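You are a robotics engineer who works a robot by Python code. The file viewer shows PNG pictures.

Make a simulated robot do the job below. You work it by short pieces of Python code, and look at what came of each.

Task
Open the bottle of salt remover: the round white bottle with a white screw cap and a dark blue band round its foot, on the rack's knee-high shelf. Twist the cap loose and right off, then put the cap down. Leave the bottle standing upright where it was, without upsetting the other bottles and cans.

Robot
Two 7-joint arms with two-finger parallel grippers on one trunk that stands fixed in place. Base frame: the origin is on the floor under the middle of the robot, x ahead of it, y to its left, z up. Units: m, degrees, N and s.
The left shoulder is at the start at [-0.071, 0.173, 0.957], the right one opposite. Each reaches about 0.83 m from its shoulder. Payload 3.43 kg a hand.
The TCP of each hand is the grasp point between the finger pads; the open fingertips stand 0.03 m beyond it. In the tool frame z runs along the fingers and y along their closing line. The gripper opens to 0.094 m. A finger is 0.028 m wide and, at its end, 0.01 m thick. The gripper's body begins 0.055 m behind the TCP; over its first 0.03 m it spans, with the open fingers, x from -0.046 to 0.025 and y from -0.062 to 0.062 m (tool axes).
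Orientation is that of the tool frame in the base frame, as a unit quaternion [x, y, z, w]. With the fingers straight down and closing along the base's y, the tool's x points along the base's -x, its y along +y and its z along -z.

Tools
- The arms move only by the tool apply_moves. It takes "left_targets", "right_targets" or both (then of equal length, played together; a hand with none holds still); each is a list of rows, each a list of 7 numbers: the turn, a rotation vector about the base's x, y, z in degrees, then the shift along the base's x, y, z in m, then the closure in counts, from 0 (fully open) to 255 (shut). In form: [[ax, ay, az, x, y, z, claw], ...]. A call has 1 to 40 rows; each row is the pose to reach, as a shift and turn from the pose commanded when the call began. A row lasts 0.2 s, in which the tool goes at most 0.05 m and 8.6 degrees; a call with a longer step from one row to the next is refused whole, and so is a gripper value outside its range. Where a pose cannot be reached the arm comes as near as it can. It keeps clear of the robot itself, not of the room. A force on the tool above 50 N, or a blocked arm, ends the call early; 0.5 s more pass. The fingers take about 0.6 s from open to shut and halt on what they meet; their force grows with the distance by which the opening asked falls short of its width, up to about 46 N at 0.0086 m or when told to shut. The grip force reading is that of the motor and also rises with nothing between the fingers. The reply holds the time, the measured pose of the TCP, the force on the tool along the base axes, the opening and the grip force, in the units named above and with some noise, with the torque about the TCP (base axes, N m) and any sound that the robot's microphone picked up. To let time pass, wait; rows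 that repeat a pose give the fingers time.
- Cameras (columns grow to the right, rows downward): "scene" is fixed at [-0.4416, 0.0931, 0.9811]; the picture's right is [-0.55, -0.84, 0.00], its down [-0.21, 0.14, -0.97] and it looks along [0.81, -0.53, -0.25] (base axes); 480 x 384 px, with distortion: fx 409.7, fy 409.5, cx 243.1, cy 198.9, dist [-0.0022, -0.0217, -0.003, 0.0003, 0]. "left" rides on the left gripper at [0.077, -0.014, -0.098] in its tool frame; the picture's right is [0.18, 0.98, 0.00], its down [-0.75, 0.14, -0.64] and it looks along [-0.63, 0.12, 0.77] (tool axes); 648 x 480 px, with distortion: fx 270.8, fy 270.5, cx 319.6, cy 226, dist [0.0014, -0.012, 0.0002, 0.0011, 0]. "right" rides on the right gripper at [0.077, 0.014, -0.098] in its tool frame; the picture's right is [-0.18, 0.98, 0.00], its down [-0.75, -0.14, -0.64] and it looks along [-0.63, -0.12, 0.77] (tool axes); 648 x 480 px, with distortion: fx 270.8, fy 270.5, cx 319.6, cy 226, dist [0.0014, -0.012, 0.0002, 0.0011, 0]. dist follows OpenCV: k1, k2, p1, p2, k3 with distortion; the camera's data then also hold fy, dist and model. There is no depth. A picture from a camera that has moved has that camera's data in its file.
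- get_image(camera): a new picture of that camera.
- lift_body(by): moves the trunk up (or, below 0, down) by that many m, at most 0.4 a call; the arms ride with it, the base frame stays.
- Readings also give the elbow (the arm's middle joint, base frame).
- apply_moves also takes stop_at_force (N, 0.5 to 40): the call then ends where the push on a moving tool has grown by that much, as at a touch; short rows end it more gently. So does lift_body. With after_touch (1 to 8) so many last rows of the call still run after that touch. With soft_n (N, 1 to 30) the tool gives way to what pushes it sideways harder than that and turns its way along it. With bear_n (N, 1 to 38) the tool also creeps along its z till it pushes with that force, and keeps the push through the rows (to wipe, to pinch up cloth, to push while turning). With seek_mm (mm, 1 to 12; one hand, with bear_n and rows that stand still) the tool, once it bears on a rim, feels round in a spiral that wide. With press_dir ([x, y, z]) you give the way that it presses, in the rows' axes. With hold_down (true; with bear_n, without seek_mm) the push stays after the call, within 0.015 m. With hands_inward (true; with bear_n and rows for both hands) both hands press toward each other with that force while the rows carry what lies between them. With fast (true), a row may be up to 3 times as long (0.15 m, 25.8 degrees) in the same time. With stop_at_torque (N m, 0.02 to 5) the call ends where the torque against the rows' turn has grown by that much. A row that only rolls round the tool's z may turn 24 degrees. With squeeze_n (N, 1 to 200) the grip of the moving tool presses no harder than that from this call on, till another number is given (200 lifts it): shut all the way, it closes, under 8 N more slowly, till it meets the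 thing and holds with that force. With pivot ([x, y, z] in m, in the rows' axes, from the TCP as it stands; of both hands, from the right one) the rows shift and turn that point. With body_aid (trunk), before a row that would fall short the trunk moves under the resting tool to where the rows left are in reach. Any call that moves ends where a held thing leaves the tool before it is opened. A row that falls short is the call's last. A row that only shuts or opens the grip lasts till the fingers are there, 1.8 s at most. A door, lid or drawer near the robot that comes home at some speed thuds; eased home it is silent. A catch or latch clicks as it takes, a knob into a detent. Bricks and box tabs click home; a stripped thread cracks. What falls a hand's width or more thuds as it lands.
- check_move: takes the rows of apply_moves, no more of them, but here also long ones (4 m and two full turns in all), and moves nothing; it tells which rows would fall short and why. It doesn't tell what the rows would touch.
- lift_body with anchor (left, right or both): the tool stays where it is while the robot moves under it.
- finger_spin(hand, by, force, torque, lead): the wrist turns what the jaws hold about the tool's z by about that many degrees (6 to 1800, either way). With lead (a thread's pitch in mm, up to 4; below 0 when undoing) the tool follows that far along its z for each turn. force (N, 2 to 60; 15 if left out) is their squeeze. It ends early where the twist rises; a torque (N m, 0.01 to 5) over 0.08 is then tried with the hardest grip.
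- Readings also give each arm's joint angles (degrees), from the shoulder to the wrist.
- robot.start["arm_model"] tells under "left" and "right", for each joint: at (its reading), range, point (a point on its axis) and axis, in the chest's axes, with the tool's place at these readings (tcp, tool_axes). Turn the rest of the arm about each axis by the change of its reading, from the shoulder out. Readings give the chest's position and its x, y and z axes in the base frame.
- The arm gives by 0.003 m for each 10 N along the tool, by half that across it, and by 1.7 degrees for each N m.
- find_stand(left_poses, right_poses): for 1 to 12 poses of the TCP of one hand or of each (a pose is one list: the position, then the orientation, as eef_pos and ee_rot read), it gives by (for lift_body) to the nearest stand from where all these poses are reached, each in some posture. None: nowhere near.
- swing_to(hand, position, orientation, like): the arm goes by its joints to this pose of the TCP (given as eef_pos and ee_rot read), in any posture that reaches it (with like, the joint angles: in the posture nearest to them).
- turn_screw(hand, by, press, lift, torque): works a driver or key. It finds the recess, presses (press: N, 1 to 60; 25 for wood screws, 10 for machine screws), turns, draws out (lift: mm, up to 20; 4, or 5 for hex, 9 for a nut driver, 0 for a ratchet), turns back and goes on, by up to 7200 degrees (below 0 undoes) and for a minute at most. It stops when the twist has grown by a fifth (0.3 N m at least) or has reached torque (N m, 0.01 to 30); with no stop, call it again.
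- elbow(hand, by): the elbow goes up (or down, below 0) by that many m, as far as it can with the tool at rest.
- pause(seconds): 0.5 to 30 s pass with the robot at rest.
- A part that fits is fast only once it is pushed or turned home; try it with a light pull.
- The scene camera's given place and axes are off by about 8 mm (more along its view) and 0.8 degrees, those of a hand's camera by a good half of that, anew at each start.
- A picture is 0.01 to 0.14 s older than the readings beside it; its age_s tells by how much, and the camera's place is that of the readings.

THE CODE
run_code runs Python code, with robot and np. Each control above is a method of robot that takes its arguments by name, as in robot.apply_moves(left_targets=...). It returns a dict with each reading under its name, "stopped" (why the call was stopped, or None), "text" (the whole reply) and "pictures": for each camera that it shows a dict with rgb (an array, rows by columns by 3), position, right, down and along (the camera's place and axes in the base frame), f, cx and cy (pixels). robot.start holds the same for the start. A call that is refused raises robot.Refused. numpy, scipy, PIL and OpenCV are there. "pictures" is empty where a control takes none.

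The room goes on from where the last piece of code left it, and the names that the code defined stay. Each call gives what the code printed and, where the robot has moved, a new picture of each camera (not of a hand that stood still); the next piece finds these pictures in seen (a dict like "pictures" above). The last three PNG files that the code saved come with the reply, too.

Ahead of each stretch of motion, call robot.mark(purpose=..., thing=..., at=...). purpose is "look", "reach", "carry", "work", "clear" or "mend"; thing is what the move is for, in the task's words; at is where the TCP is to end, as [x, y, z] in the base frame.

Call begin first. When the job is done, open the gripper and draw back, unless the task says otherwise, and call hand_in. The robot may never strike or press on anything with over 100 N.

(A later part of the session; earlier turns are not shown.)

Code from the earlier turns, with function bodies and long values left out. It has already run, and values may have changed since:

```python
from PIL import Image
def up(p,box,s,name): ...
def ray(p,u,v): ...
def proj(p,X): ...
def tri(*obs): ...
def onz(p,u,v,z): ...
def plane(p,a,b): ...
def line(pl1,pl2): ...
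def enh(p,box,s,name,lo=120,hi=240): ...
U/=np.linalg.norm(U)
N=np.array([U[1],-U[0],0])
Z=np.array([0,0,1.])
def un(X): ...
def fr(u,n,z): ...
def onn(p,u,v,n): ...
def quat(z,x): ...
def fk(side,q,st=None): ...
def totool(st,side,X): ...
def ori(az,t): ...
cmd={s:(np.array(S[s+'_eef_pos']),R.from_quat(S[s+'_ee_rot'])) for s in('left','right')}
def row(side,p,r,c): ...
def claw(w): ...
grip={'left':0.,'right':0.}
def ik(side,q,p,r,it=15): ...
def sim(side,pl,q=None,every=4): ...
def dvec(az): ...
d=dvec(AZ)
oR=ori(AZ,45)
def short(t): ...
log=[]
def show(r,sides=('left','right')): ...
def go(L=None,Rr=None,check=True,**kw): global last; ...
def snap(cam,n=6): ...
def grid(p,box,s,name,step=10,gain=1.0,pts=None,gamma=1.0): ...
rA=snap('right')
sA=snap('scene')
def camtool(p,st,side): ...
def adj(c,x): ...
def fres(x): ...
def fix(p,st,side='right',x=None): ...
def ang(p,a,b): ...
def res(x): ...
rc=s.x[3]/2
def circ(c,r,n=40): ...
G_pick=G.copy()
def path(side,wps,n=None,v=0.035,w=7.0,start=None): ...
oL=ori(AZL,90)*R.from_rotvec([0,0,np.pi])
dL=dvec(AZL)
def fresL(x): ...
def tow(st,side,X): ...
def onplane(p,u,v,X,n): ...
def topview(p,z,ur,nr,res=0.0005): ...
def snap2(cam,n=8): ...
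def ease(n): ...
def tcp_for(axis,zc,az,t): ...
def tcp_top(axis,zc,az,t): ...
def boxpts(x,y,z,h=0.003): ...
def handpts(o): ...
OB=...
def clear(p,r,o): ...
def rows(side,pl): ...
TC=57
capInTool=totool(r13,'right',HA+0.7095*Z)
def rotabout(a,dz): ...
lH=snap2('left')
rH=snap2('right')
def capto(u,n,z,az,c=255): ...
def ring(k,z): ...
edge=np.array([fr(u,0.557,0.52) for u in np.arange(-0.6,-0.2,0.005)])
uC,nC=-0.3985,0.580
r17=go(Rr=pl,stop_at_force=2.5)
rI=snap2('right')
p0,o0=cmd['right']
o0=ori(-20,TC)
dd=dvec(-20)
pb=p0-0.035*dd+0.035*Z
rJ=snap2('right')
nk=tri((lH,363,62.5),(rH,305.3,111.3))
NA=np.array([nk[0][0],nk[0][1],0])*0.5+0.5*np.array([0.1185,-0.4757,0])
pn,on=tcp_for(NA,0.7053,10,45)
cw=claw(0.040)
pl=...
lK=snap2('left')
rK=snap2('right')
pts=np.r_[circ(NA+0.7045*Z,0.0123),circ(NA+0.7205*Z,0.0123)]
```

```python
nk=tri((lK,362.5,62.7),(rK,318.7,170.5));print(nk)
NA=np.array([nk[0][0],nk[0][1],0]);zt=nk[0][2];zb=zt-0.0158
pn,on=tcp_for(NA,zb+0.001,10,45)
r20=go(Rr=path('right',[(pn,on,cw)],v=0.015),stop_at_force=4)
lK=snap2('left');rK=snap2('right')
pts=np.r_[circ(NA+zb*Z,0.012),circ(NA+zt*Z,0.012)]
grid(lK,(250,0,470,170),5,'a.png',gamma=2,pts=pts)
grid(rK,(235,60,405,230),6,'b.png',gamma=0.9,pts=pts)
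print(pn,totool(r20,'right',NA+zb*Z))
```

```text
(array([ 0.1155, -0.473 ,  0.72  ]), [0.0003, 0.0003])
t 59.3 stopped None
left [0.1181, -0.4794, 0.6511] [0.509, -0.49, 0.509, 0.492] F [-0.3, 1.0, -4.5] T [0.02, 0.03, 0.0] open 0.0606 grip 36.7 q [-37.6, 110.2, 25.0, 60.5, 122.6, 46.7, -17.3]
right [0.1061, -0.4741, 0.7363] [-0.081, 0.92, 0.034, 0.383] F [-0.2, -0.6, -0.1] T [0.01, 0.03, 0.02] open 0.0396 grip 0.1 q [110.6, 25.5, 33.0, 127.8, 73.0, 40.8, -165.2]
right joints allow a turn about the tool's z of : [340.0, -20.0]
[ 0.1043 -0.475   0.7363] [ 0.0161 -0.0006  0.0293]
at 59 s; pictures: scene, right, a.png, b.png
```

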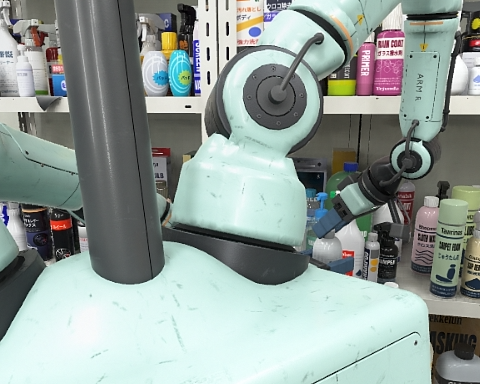

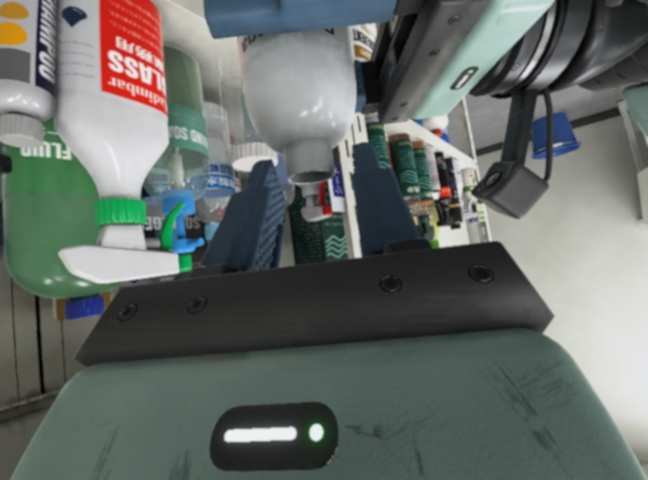

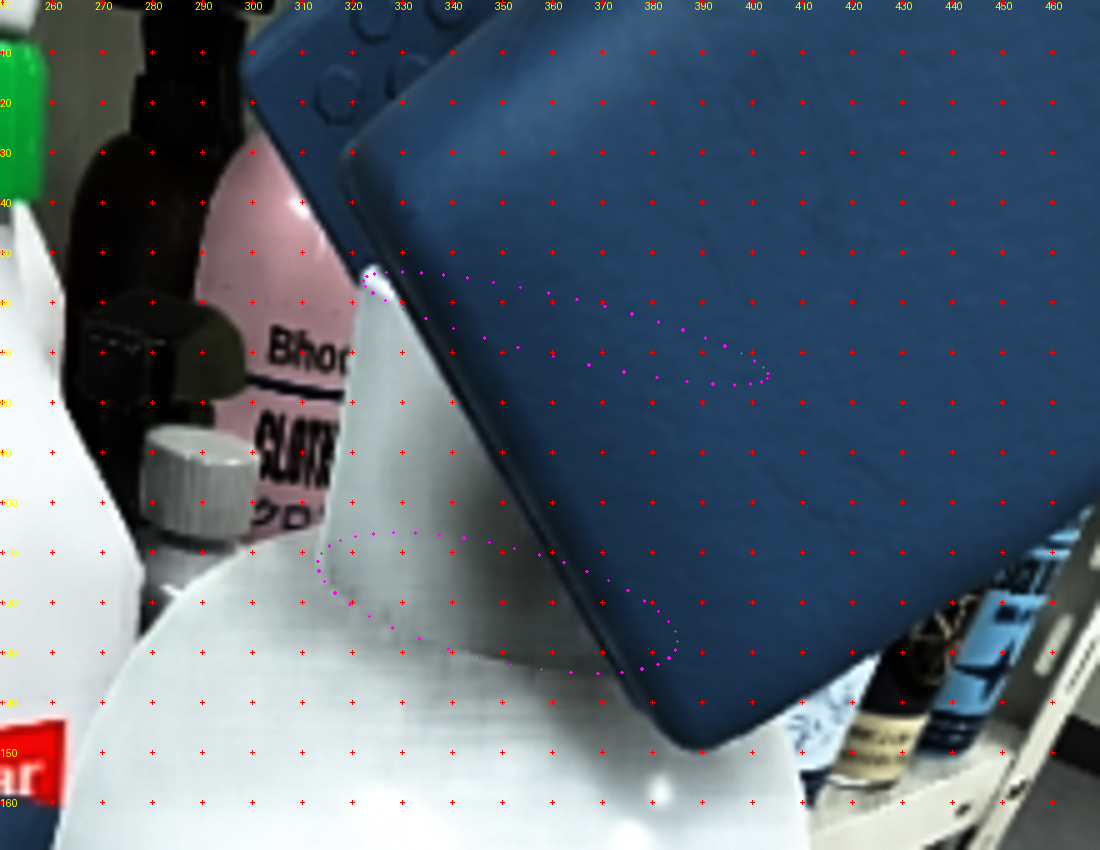

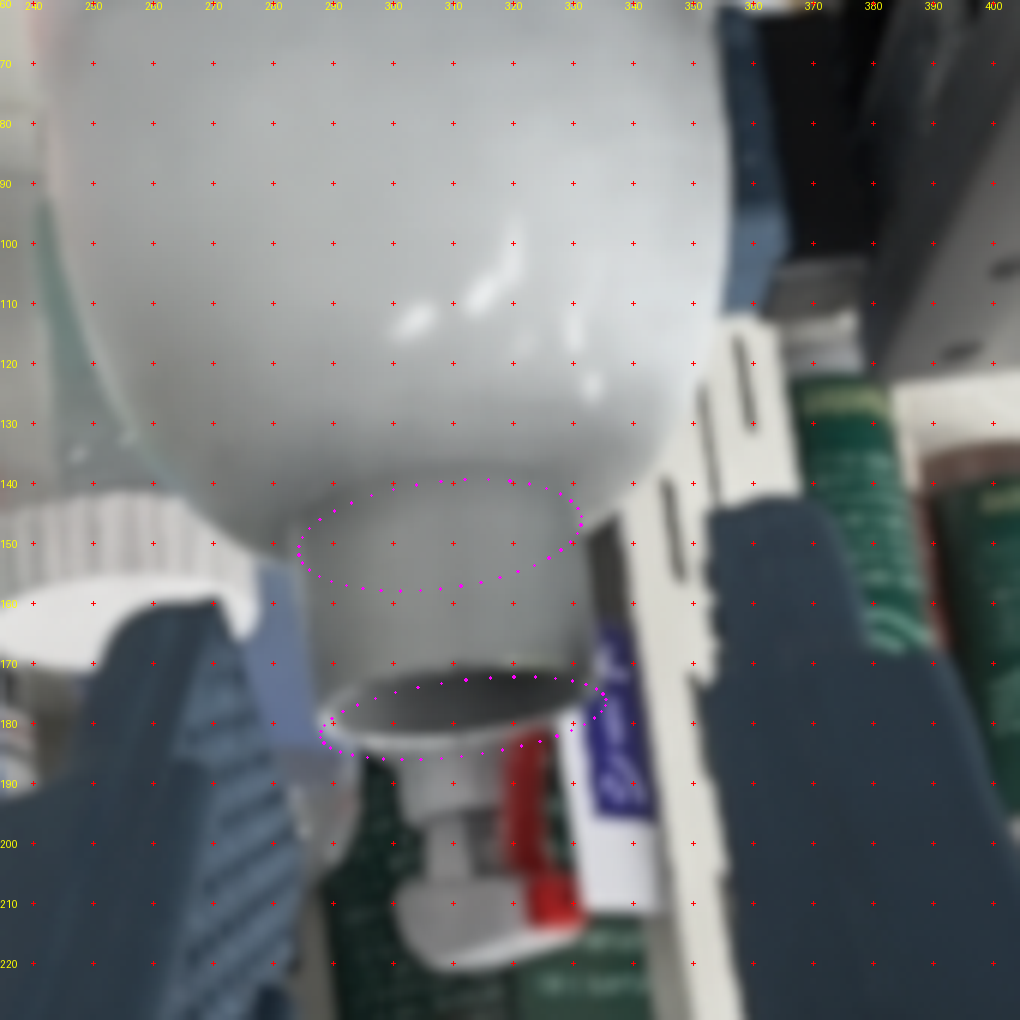

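```python
pn2=pn+on.apply([0,-0.0008,0])
r21=go(Rr=[(pn2,on,255)],squeeze_n=35)
lK=snap2('left');rK=snap2('right')
grid(lK,(250,0,470,170),5,'a.png',gamma=2,pts=pts)
grid(rK,(235,60,405,230),6,'b.png',gamma=0.9,pts=pts)
```

```text
t 60.4 stopped None
left [0.118, -0.4792, 0.6509] [0.508, -0.49, 0.509, 0.494] F [0.5, 0.4, -3.6] T [-0.02, -0.04, 0.03] open 0.0606 grip 36.6 q [-37.6, 110.2, 25.0, 60.5, 122.6, 46.7, -17.4]
right [0.1059, -0.4758, 0.7353] [-0.08, 0.92, 0.033, 0.383] F [0.6, -0.8, -0.1] T [0.02, -0.01, -0.01] open 0.0244 grip 32.0 q [110.5, 25.6, 33.0, 127.6, 73.0, 40.8, -165.1]
right joints allow a turn about the tool's z of : [340.0, -20.0]
at 60 s; pictures: scene, right, left, a.png, b.png
```

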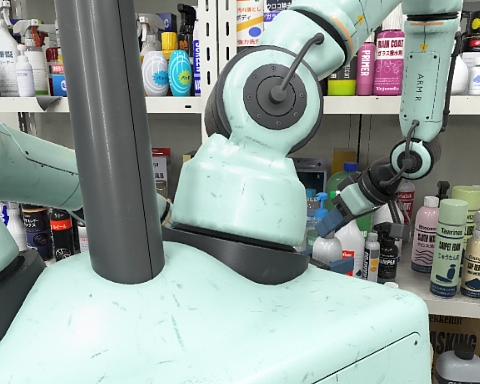

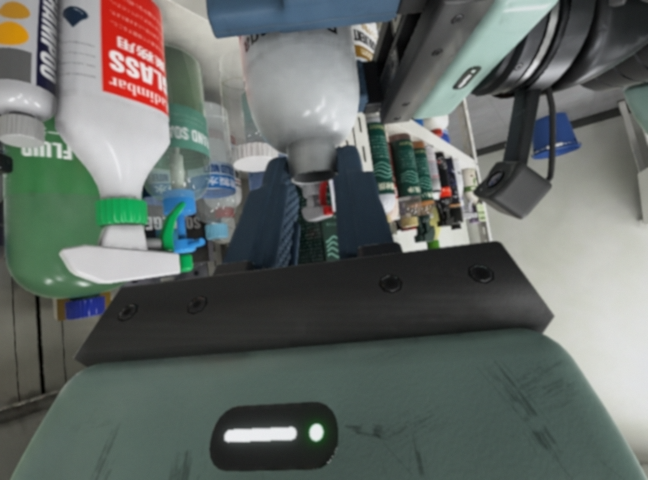

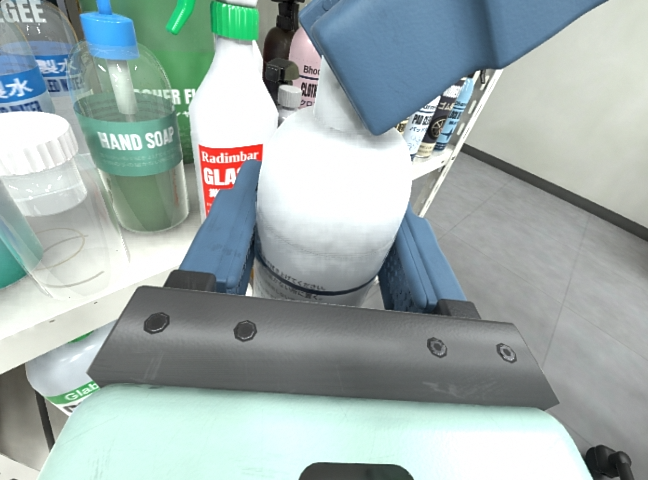

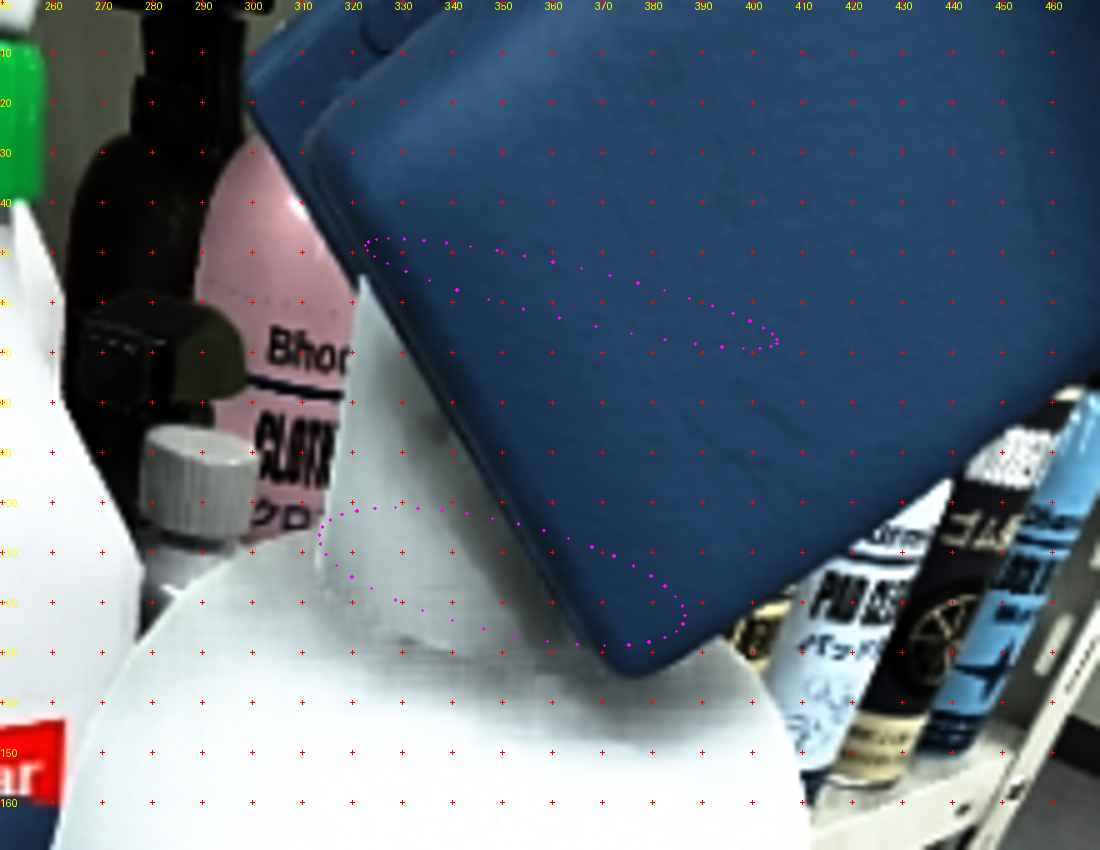

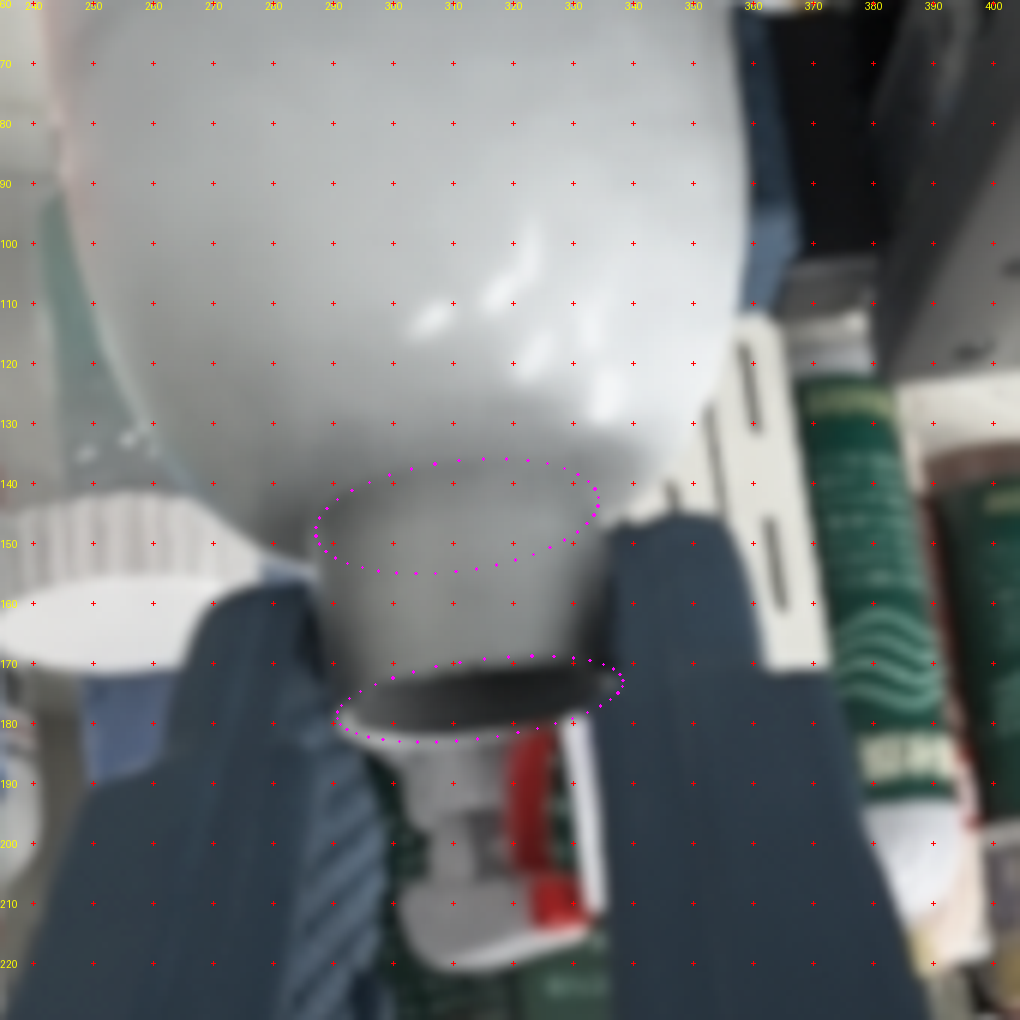

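```python
cmd['left']=(np.array(r21['left_eef_pos']),oL)
pL=cmd['left'][0];Lback=pL-0.10*dL
robot.mark(purpose='clear',thing='body of the salt remover bottle',at=list(map(float,Lback)))
grip['left']=0.
r22=go(L=[(pL,oL,0)]+path('left',[(Lback,oL,0)],v=0.028))
lM=snap2('left');rM=snap2('right')
for nm,z in(('a',0.66),('b',0.54)): print(proj(lM,NA+z*Z))
pts=np.r_[circ(NA+zb*Z,0.012),circ(NA+0.66*Z,0.0297),circ(NA+0.535*Z,0.0297)]
grid(lM,(220,0,420,300),4,'a.png',gamma=2,pts=pts)
grid(rM,(215,0,405,200),5,'b.png',gamma=0.9,pts=pts)
```

```text
t 62.5 stopped None
left [0.1123, -0.3791, 0.652] [0.508, -0.49, 0.508, 0.493] F [0.0, 0.1, 0.3] T [-0.04, -0.03, -0.01] open 0.0934 grip 0.1 q [-24.9, 100.8, 20.4, 88.1, 123.5, 57.2, -30.1]
right [0.1066, -0.4766, 0.7343] [-0.081, 0.92, 0.034, 0.382] F [-0.1, -1.0, 0.7] T [0.0, 0.1, -0.01] open 0.0244 grip 31.9 q [110.4, 25.7, 33.0, 127.6, 73.0, 40.6, -165.1]
left joints allow a turn about the tool's z of : [180.0, -220.0]
[[320.8949 133.6699]]
[[298.706  251.4007]]
at 63 s; pictures: scene, left, a.png, b.png
```

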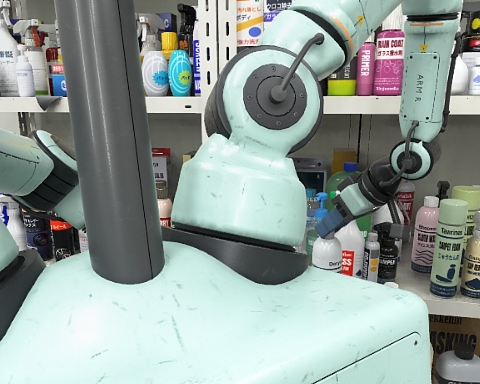

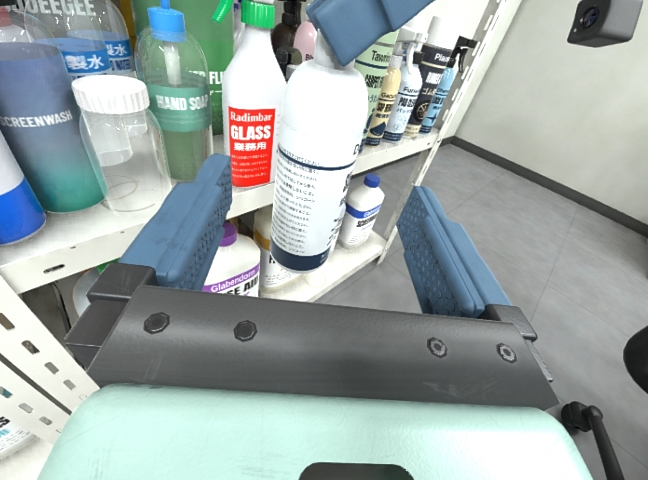

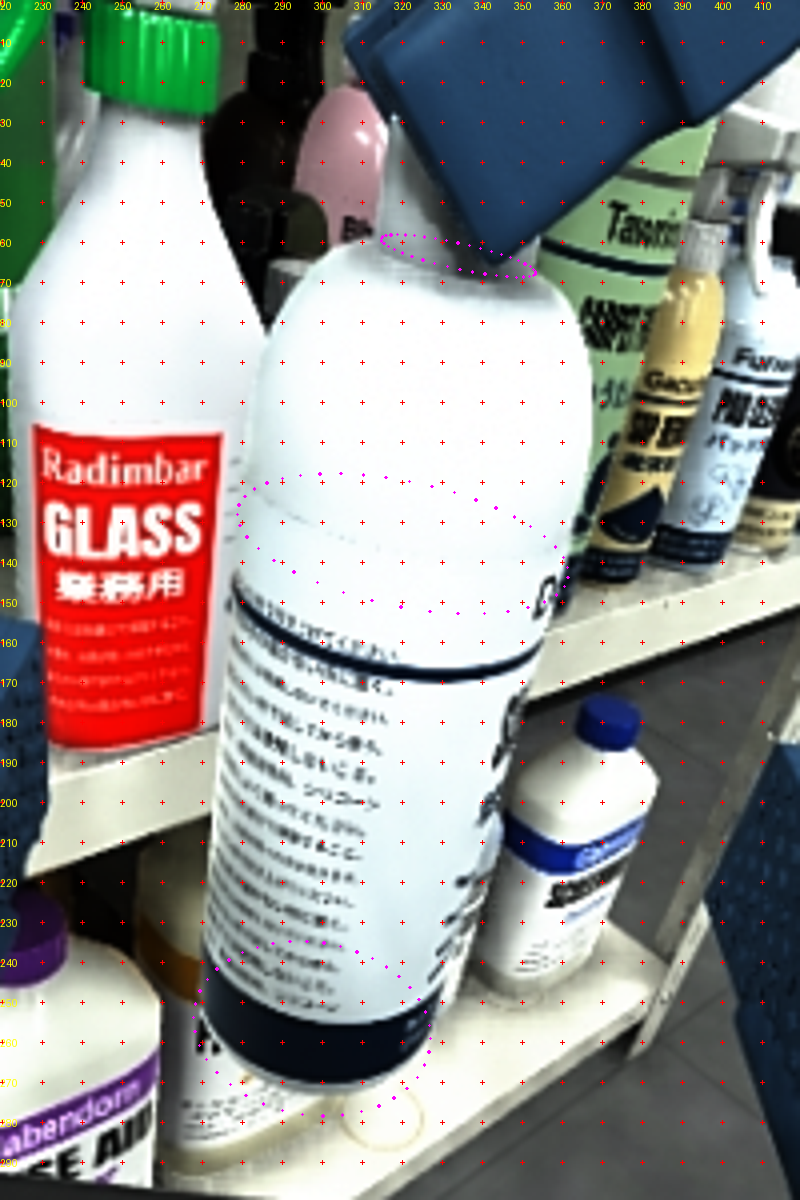

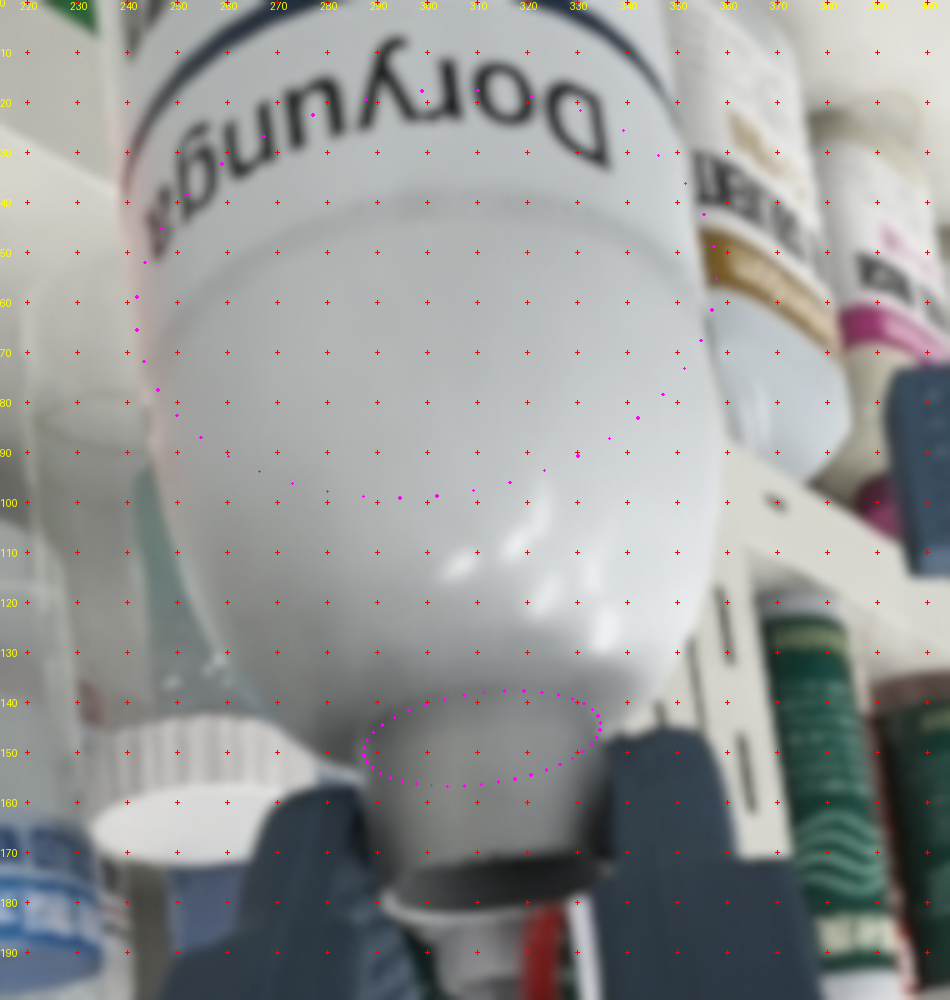

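```python
GP=G_pick+0.002*d-0.003*Z
print(un(GP+0.0095*d))
robot.mark(purpose='carry',thing='open salt remover bottle, back to its place',at=list(map(float,GP)))
pl=path('right',[(GP+0.022*Z-0.10*N+0.004*U,ori(-50,45),255),(GP+0.022*Z-0.05*N,oR,255)],v=0.017,w=4.5)
for p,o,c in pl[::2]: print(un(p+o.apply(oR.inv().apply(0.0095*d))))
r23=go(Rr=pl)
lM=snap2('left');rM=snap2('right');sM=snap2('scene')
ax=tow(r23,'right',oR.inv().apply(0.0095*d));ax[2]=0;print(un(ax))
pts=np.r_[circ(ax+0.66*Z,0.0297),circ(ax+0.543*Z,0.0297),circ(fr(-0.3985,0.5787,0.5385),rc)]
grid(lM,(280,20,440,220),5,'a.png',gamma=2,pts=pts)
grid(sM,(345,180,480,320),7,'b.png')
```

```text
[-0.45    0.5908  0.7225]
[-0.2577  0.4189  0.7367]
[-0.2949  0.4215  0.7383]
[-0.335   0.4275  0.7401]
[-0.3695  0.4361  0.7416]
[-0.3983  0.4472  0.7429]
[-0.4207  0.4604  0.7438]
[-0.4366  0.4753  0.7443]
[-0.4454  0.4916  0.7445]
[-0.4492  0.522   0.7445]
[-0.45    0.5408  0.7445]
t 66.9 stopped None
left [0.1123, -0.3793, 0.6521] [0.508, -0.491, 0.508, 0.493] F [-0.1, -0.3, -0.4] T [-0.03, -0.01, 0.0] open 0.0934 grip 0.1 q [-24.9, 100.7, 20.4, 88.1, 123.4, 57.2, -30.1]
right [0.0521, -0.694, 0.744] [0.425, 0.821, -0.176, 0.339] F [-0.1, 0.0, -2.1] T [0.04, 0.02, 0.0] open 0.0244 grip 31.3 q [98.1, 26.8, 19.0, 111.4, 132.0, 26.8, -158.2]
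right joints allow a turn about the tool's z of : [360.0, -20.0]
[-0.4492  0.5422  0.    ]
at 67 s; pictures: scene, right, left, a.png, b.png
```

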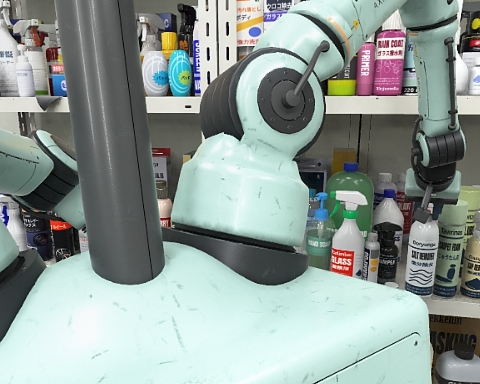

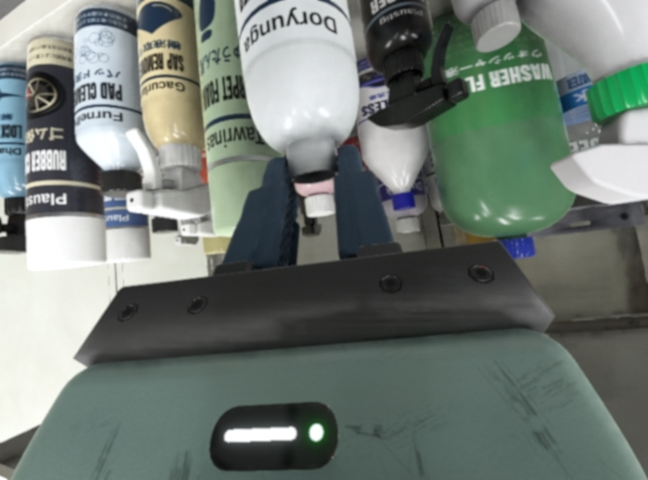

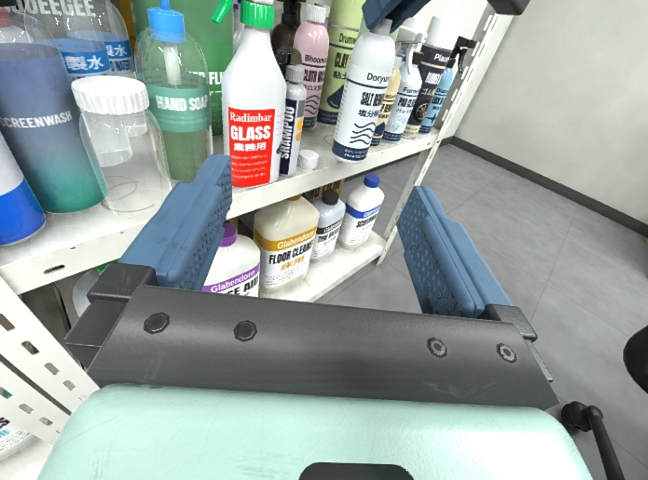

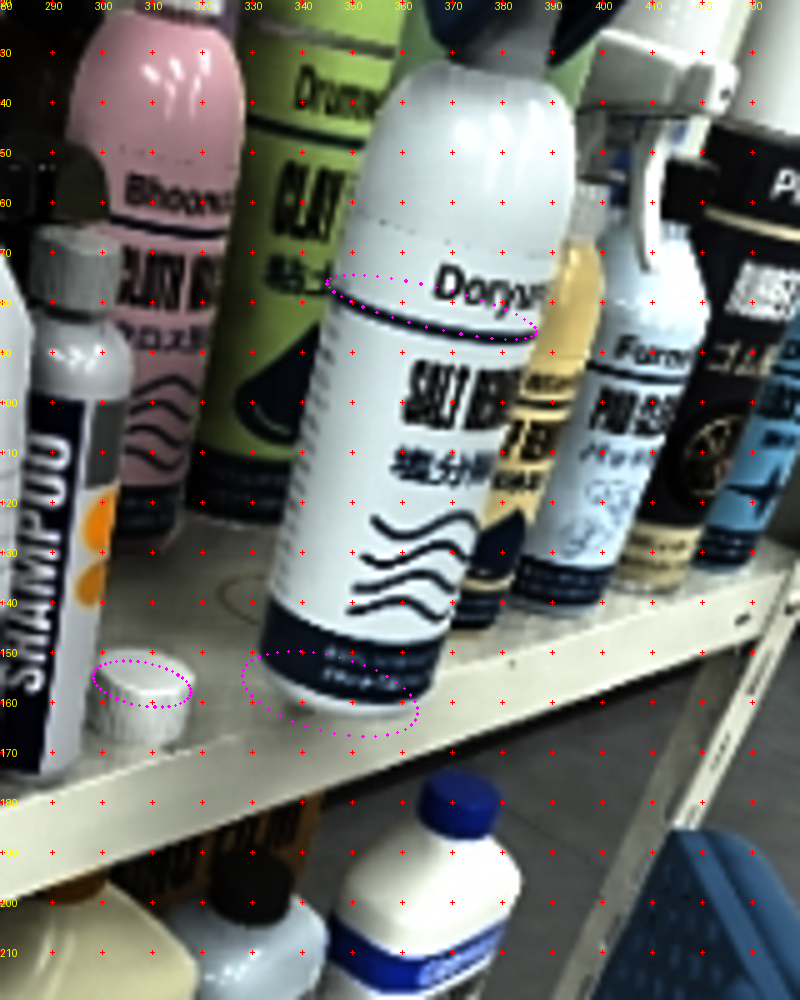

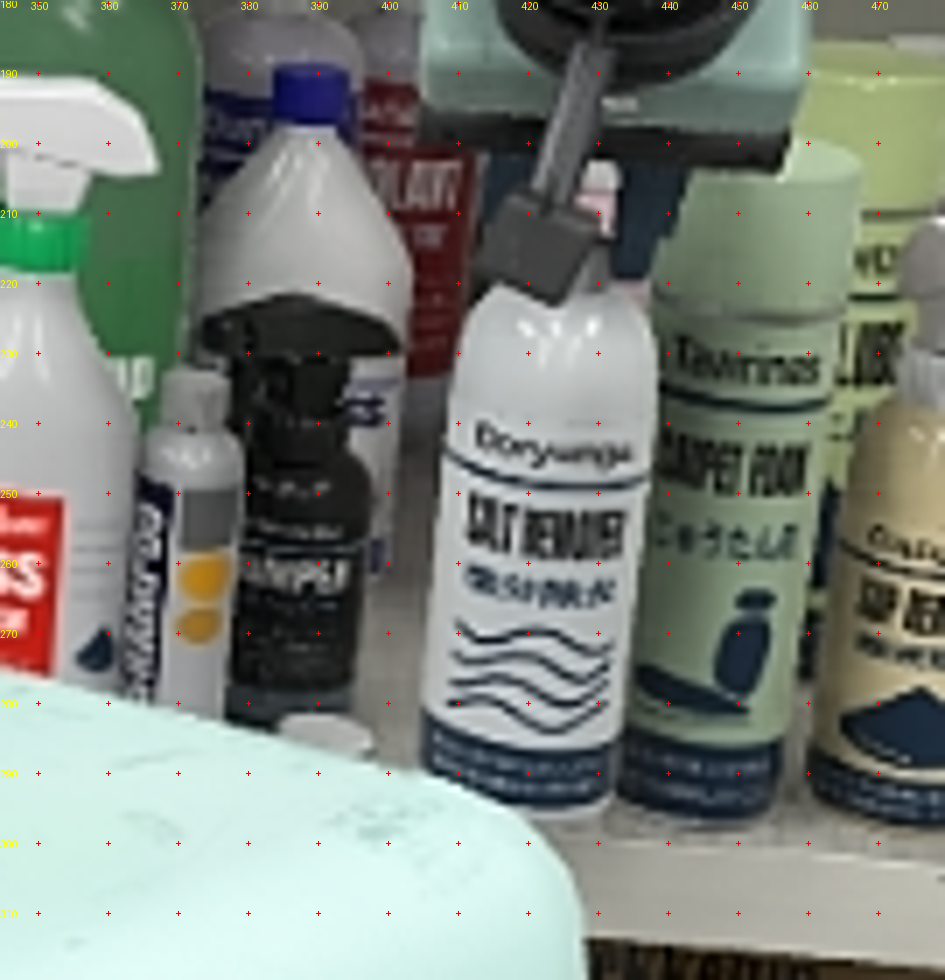

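```python
pl=[(GP+h*Z-b*N,oR,255) for b,h in[(0.044,0.022),(0.033,0.0215),(0.022,0.020),(0.012,0.017),(0.005,0.013),(0.001,0.009),(0,0.005),(0,0.003),(0,0.0015),(0,0),(0,-0.0015),(0,-0.003),(0,-0.0045),(0,-0.006)]]
r24=go(Rr=pl,stop_at_force=4)
print(GP)
lM=snap2('left');rM=snap2('right');sM=snap2('scene')
grid(lM,(280,20,440,220),5,'a.png',gamma=2)
grid(sM,(385,160,480,310),8,'b.png')
```

```text
t 70.9 stopped stopped in row 13 (right hand): the force on the tool changed by as much as was asked; the commanded pose now lies on the row's line, as far along as the tool got
left [0.1122, -0.3792, 0.6521] [0.508, -0.49, 0.509, 0.493] F [-0.2, -0.4, 0.6] T [0.01, 0.04, -0.01] open 0.0934 grip 0.0 q [-24.9, 100.8, 20.4, 88.0, 123.4, 57.2, -30.1]
right [0.0875, -0.7301, 0.7234] [0.425, 0.821, -0.176, 0.339] F [-0.7, -0.3, -1.5] T [0.0, 0.04, 0.0] open 0.0244 grip 32.3 q [87.4, 32.8, 11.8, 100.1, 131.1, 23.2, -152.8]
right joints allow a turn about the tool's z of : [360.0, -110.0]
stopped in row 13 (right hand) : the force on the tool changed by as much as was asked; the commanded pose now lies on the row's line, as far along as the tool got
[ 0.0855 -0.7293  0.7225]
at 71 s; pictures: scene, right, a.png, b.png
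```

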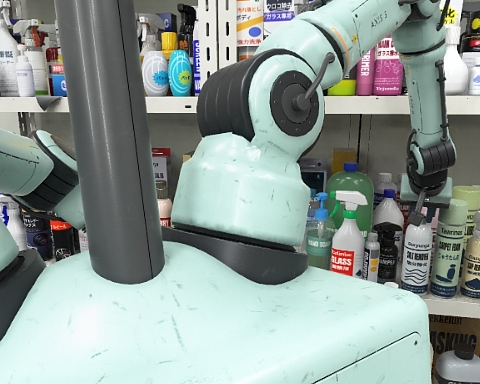

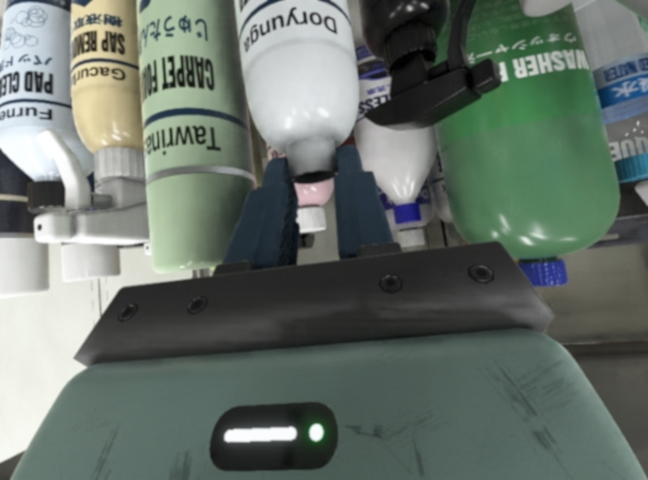

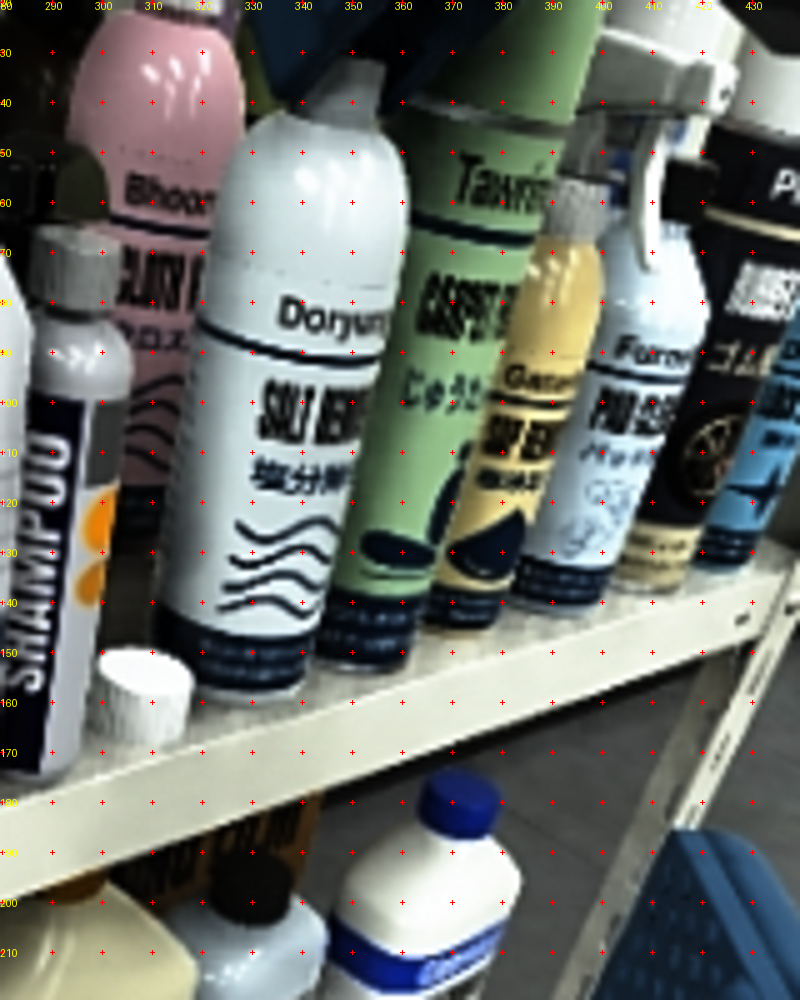

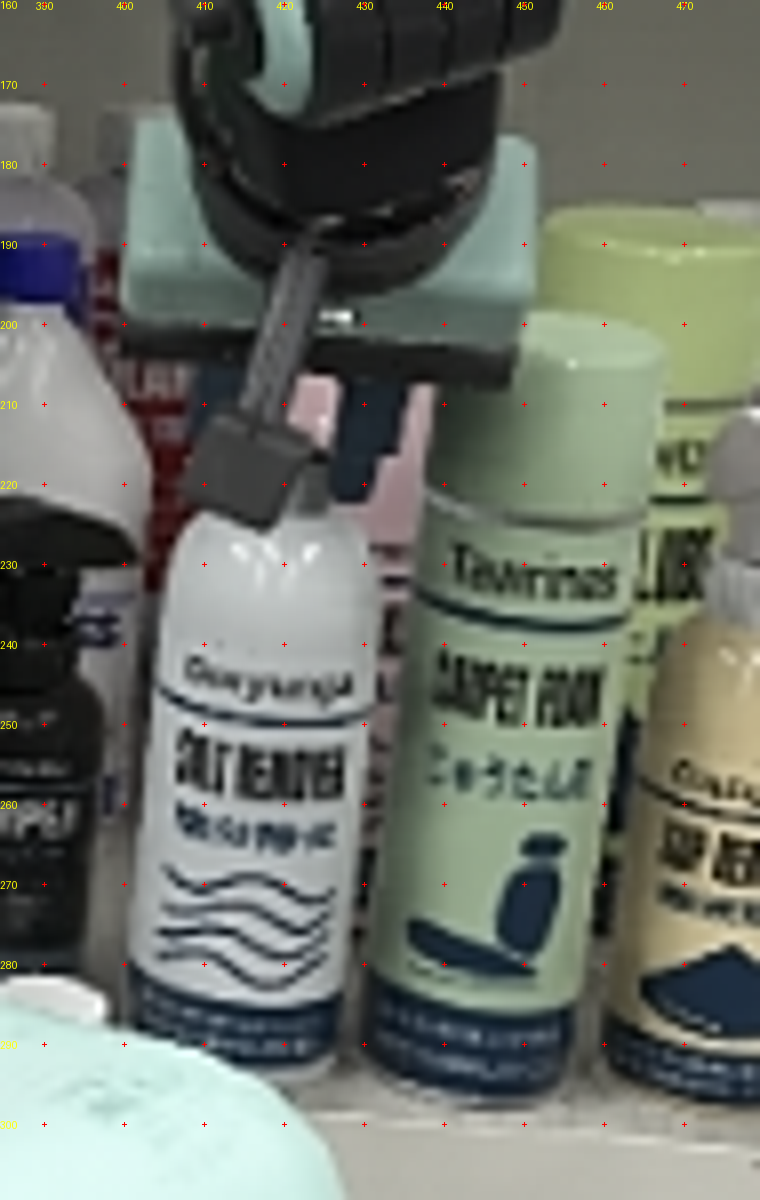

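```python
p0=cmd['right'][0];cmd['right']=(p0,oR)
pe=p0-0.14*d+0.065*Z
robot.mark(purpose='clear',thing='salt remover bottle',at=list(map(float,pe)))
cw=claw(0.042);grip['right']=cw
r25=go(Rr=[(p0,oR,cw)]+path('right',[(p0-0.03*d+0.022*Z,oR,cw),(p0-0.075*d+0.042*Z,oR,cw),(pe,oR,0)],v=0.028))
lM=snap2('left');rM=snap2('right');sM=snap2('scene')
grid(lM,(240,0,440,220),5,'a.png',gamma=1.6,step=50)
a=np.hstack([sA['rgb'][150:320,300:480],sM['rgb'][150:320,300:480]]);Image.fromarray(a).resize((1440,680),Image.BICUBIC).save('b.png')
a=np.vstack([rA['rgb'][:250][::-1,::-1],rM['rgb'][:250][::-1,::-1]]);Image.fromarray(a).resize((1296,1000),Image.BICUBIC).save('c.png')
for r in log:
    for l in r['text'].split('\n'):
        if 'sound' in l or 'heard' in l: print(r['time_s'],l)
```

```text
t 73.4 stopped None
left [0.1121, -0.3791, 0.6522] [0.508, -0.49, 0.509, 0.492] F [-0.4, -0.1, 0.0] T [0.0, 0.0, 0.01] open 0.0934 grip 0.1 q [-24.9, 100.8, 20.4, 88.0, 123.4, 57.2, -30.1]
right [0.0059, -0.6151, 0.7866] [0.425, 0.82, -0.177, 0.34] F [-0.9, -0.5, -0.1] T [-0.02, -0.01, 0.01] open 0.0941 grip 0.1 q [94.8, 13.3, 4.9, 130.8, 126.3, 39.7, -154.0]
right joints allow a turn about the tool's z of : [330.0, -20.0]
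at 73 s; pictures: scene, right, left, a.png, b.png, c.png
```

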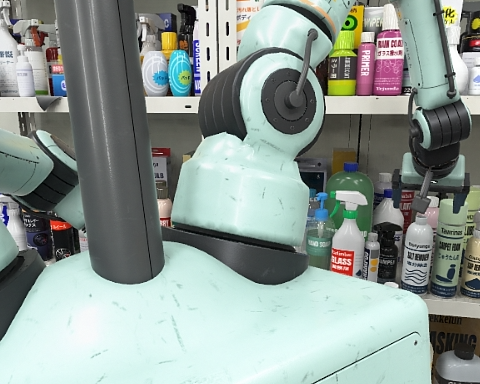

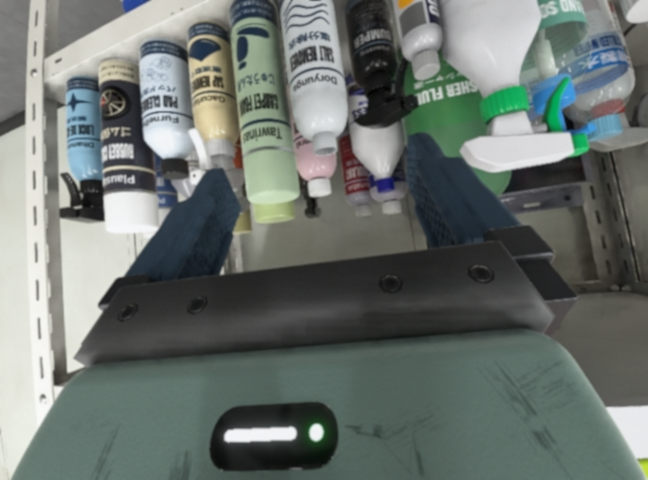

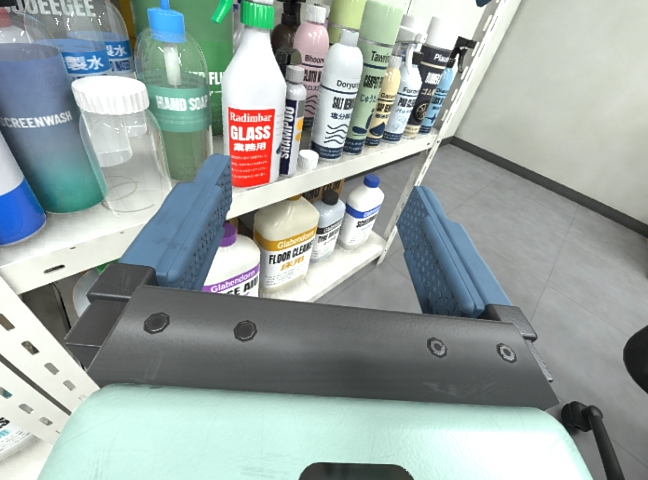

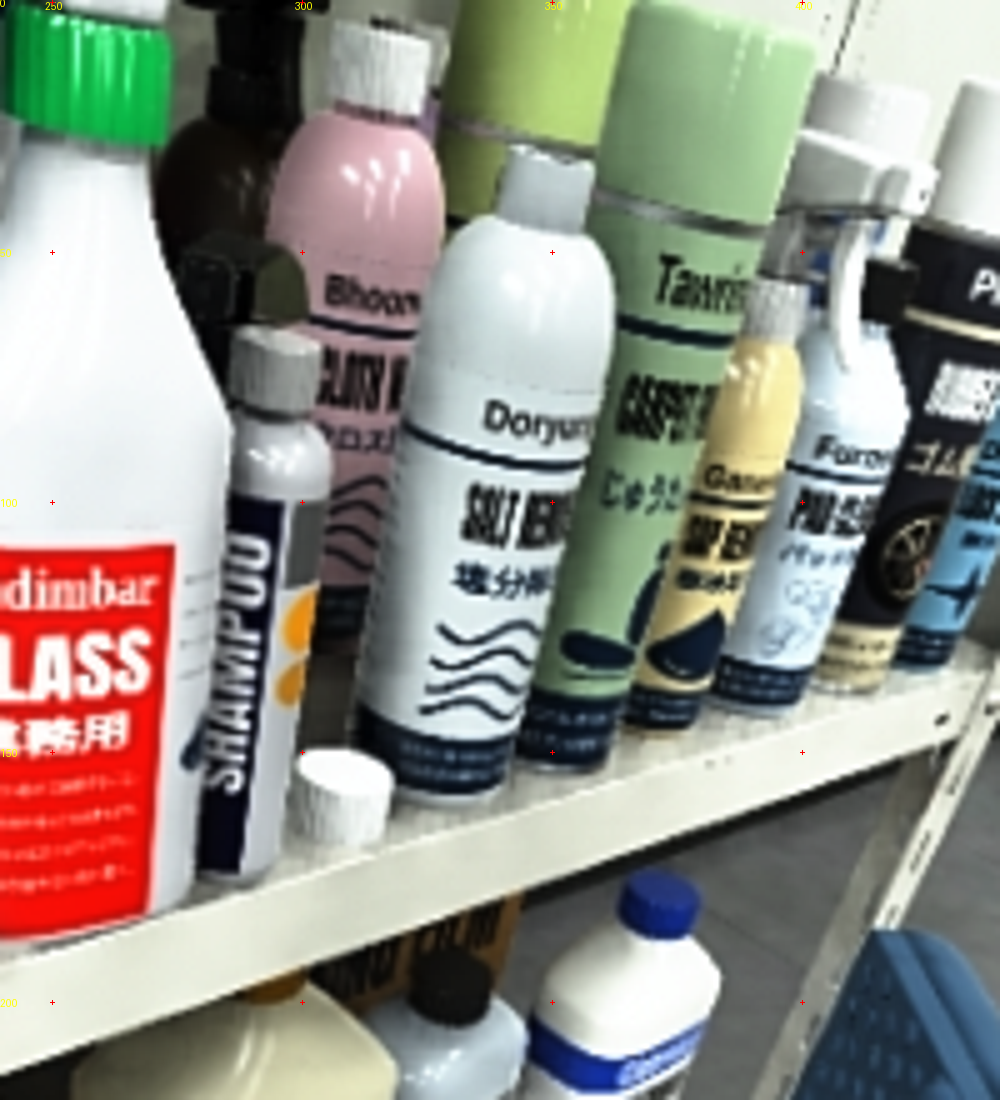

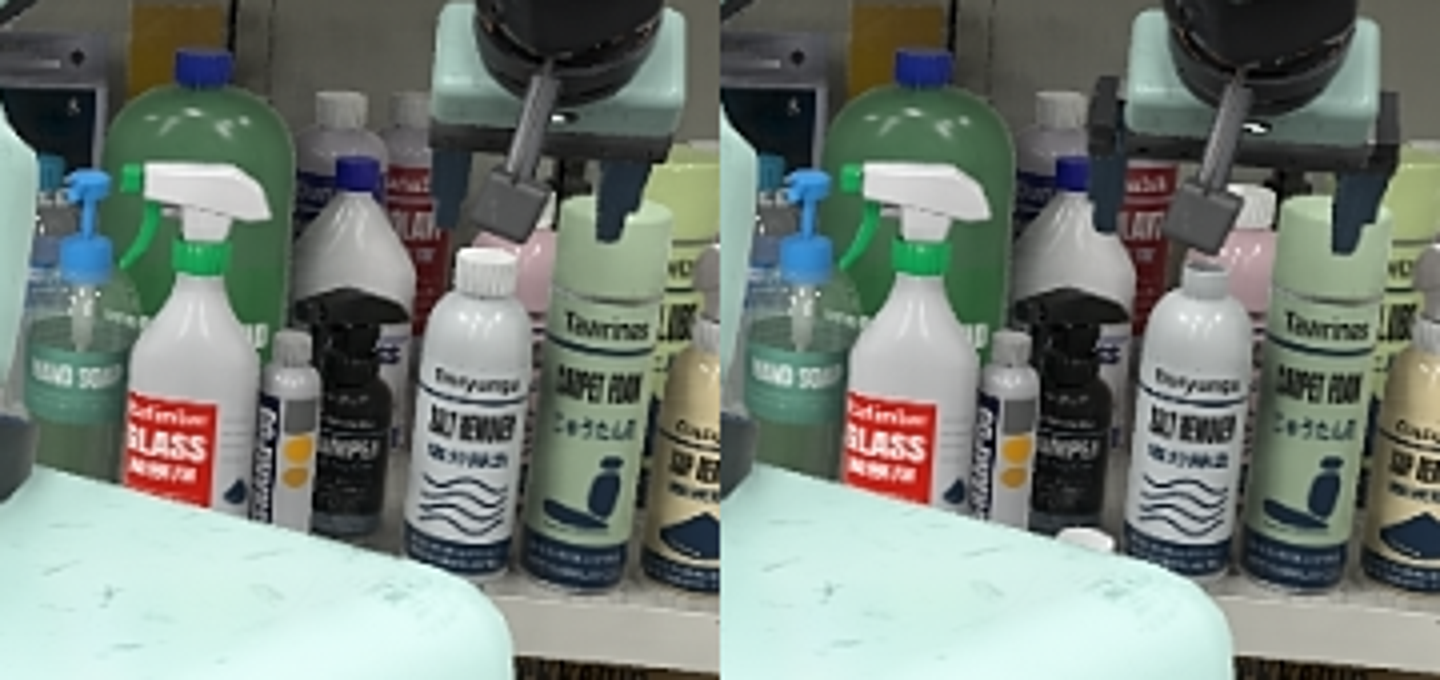

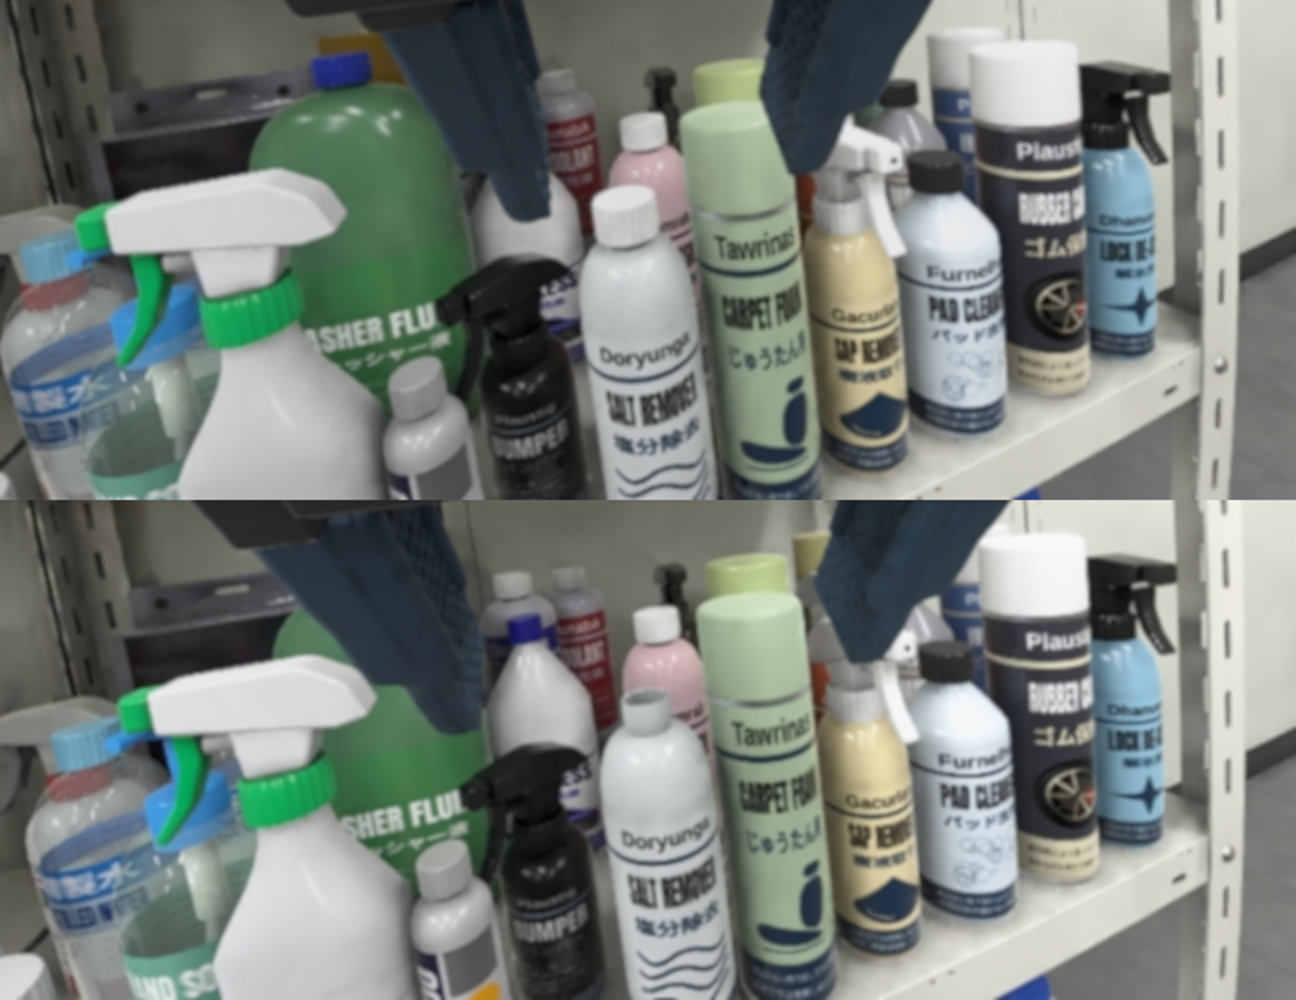

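Request:
hand_in()

```text
Handed in.
```

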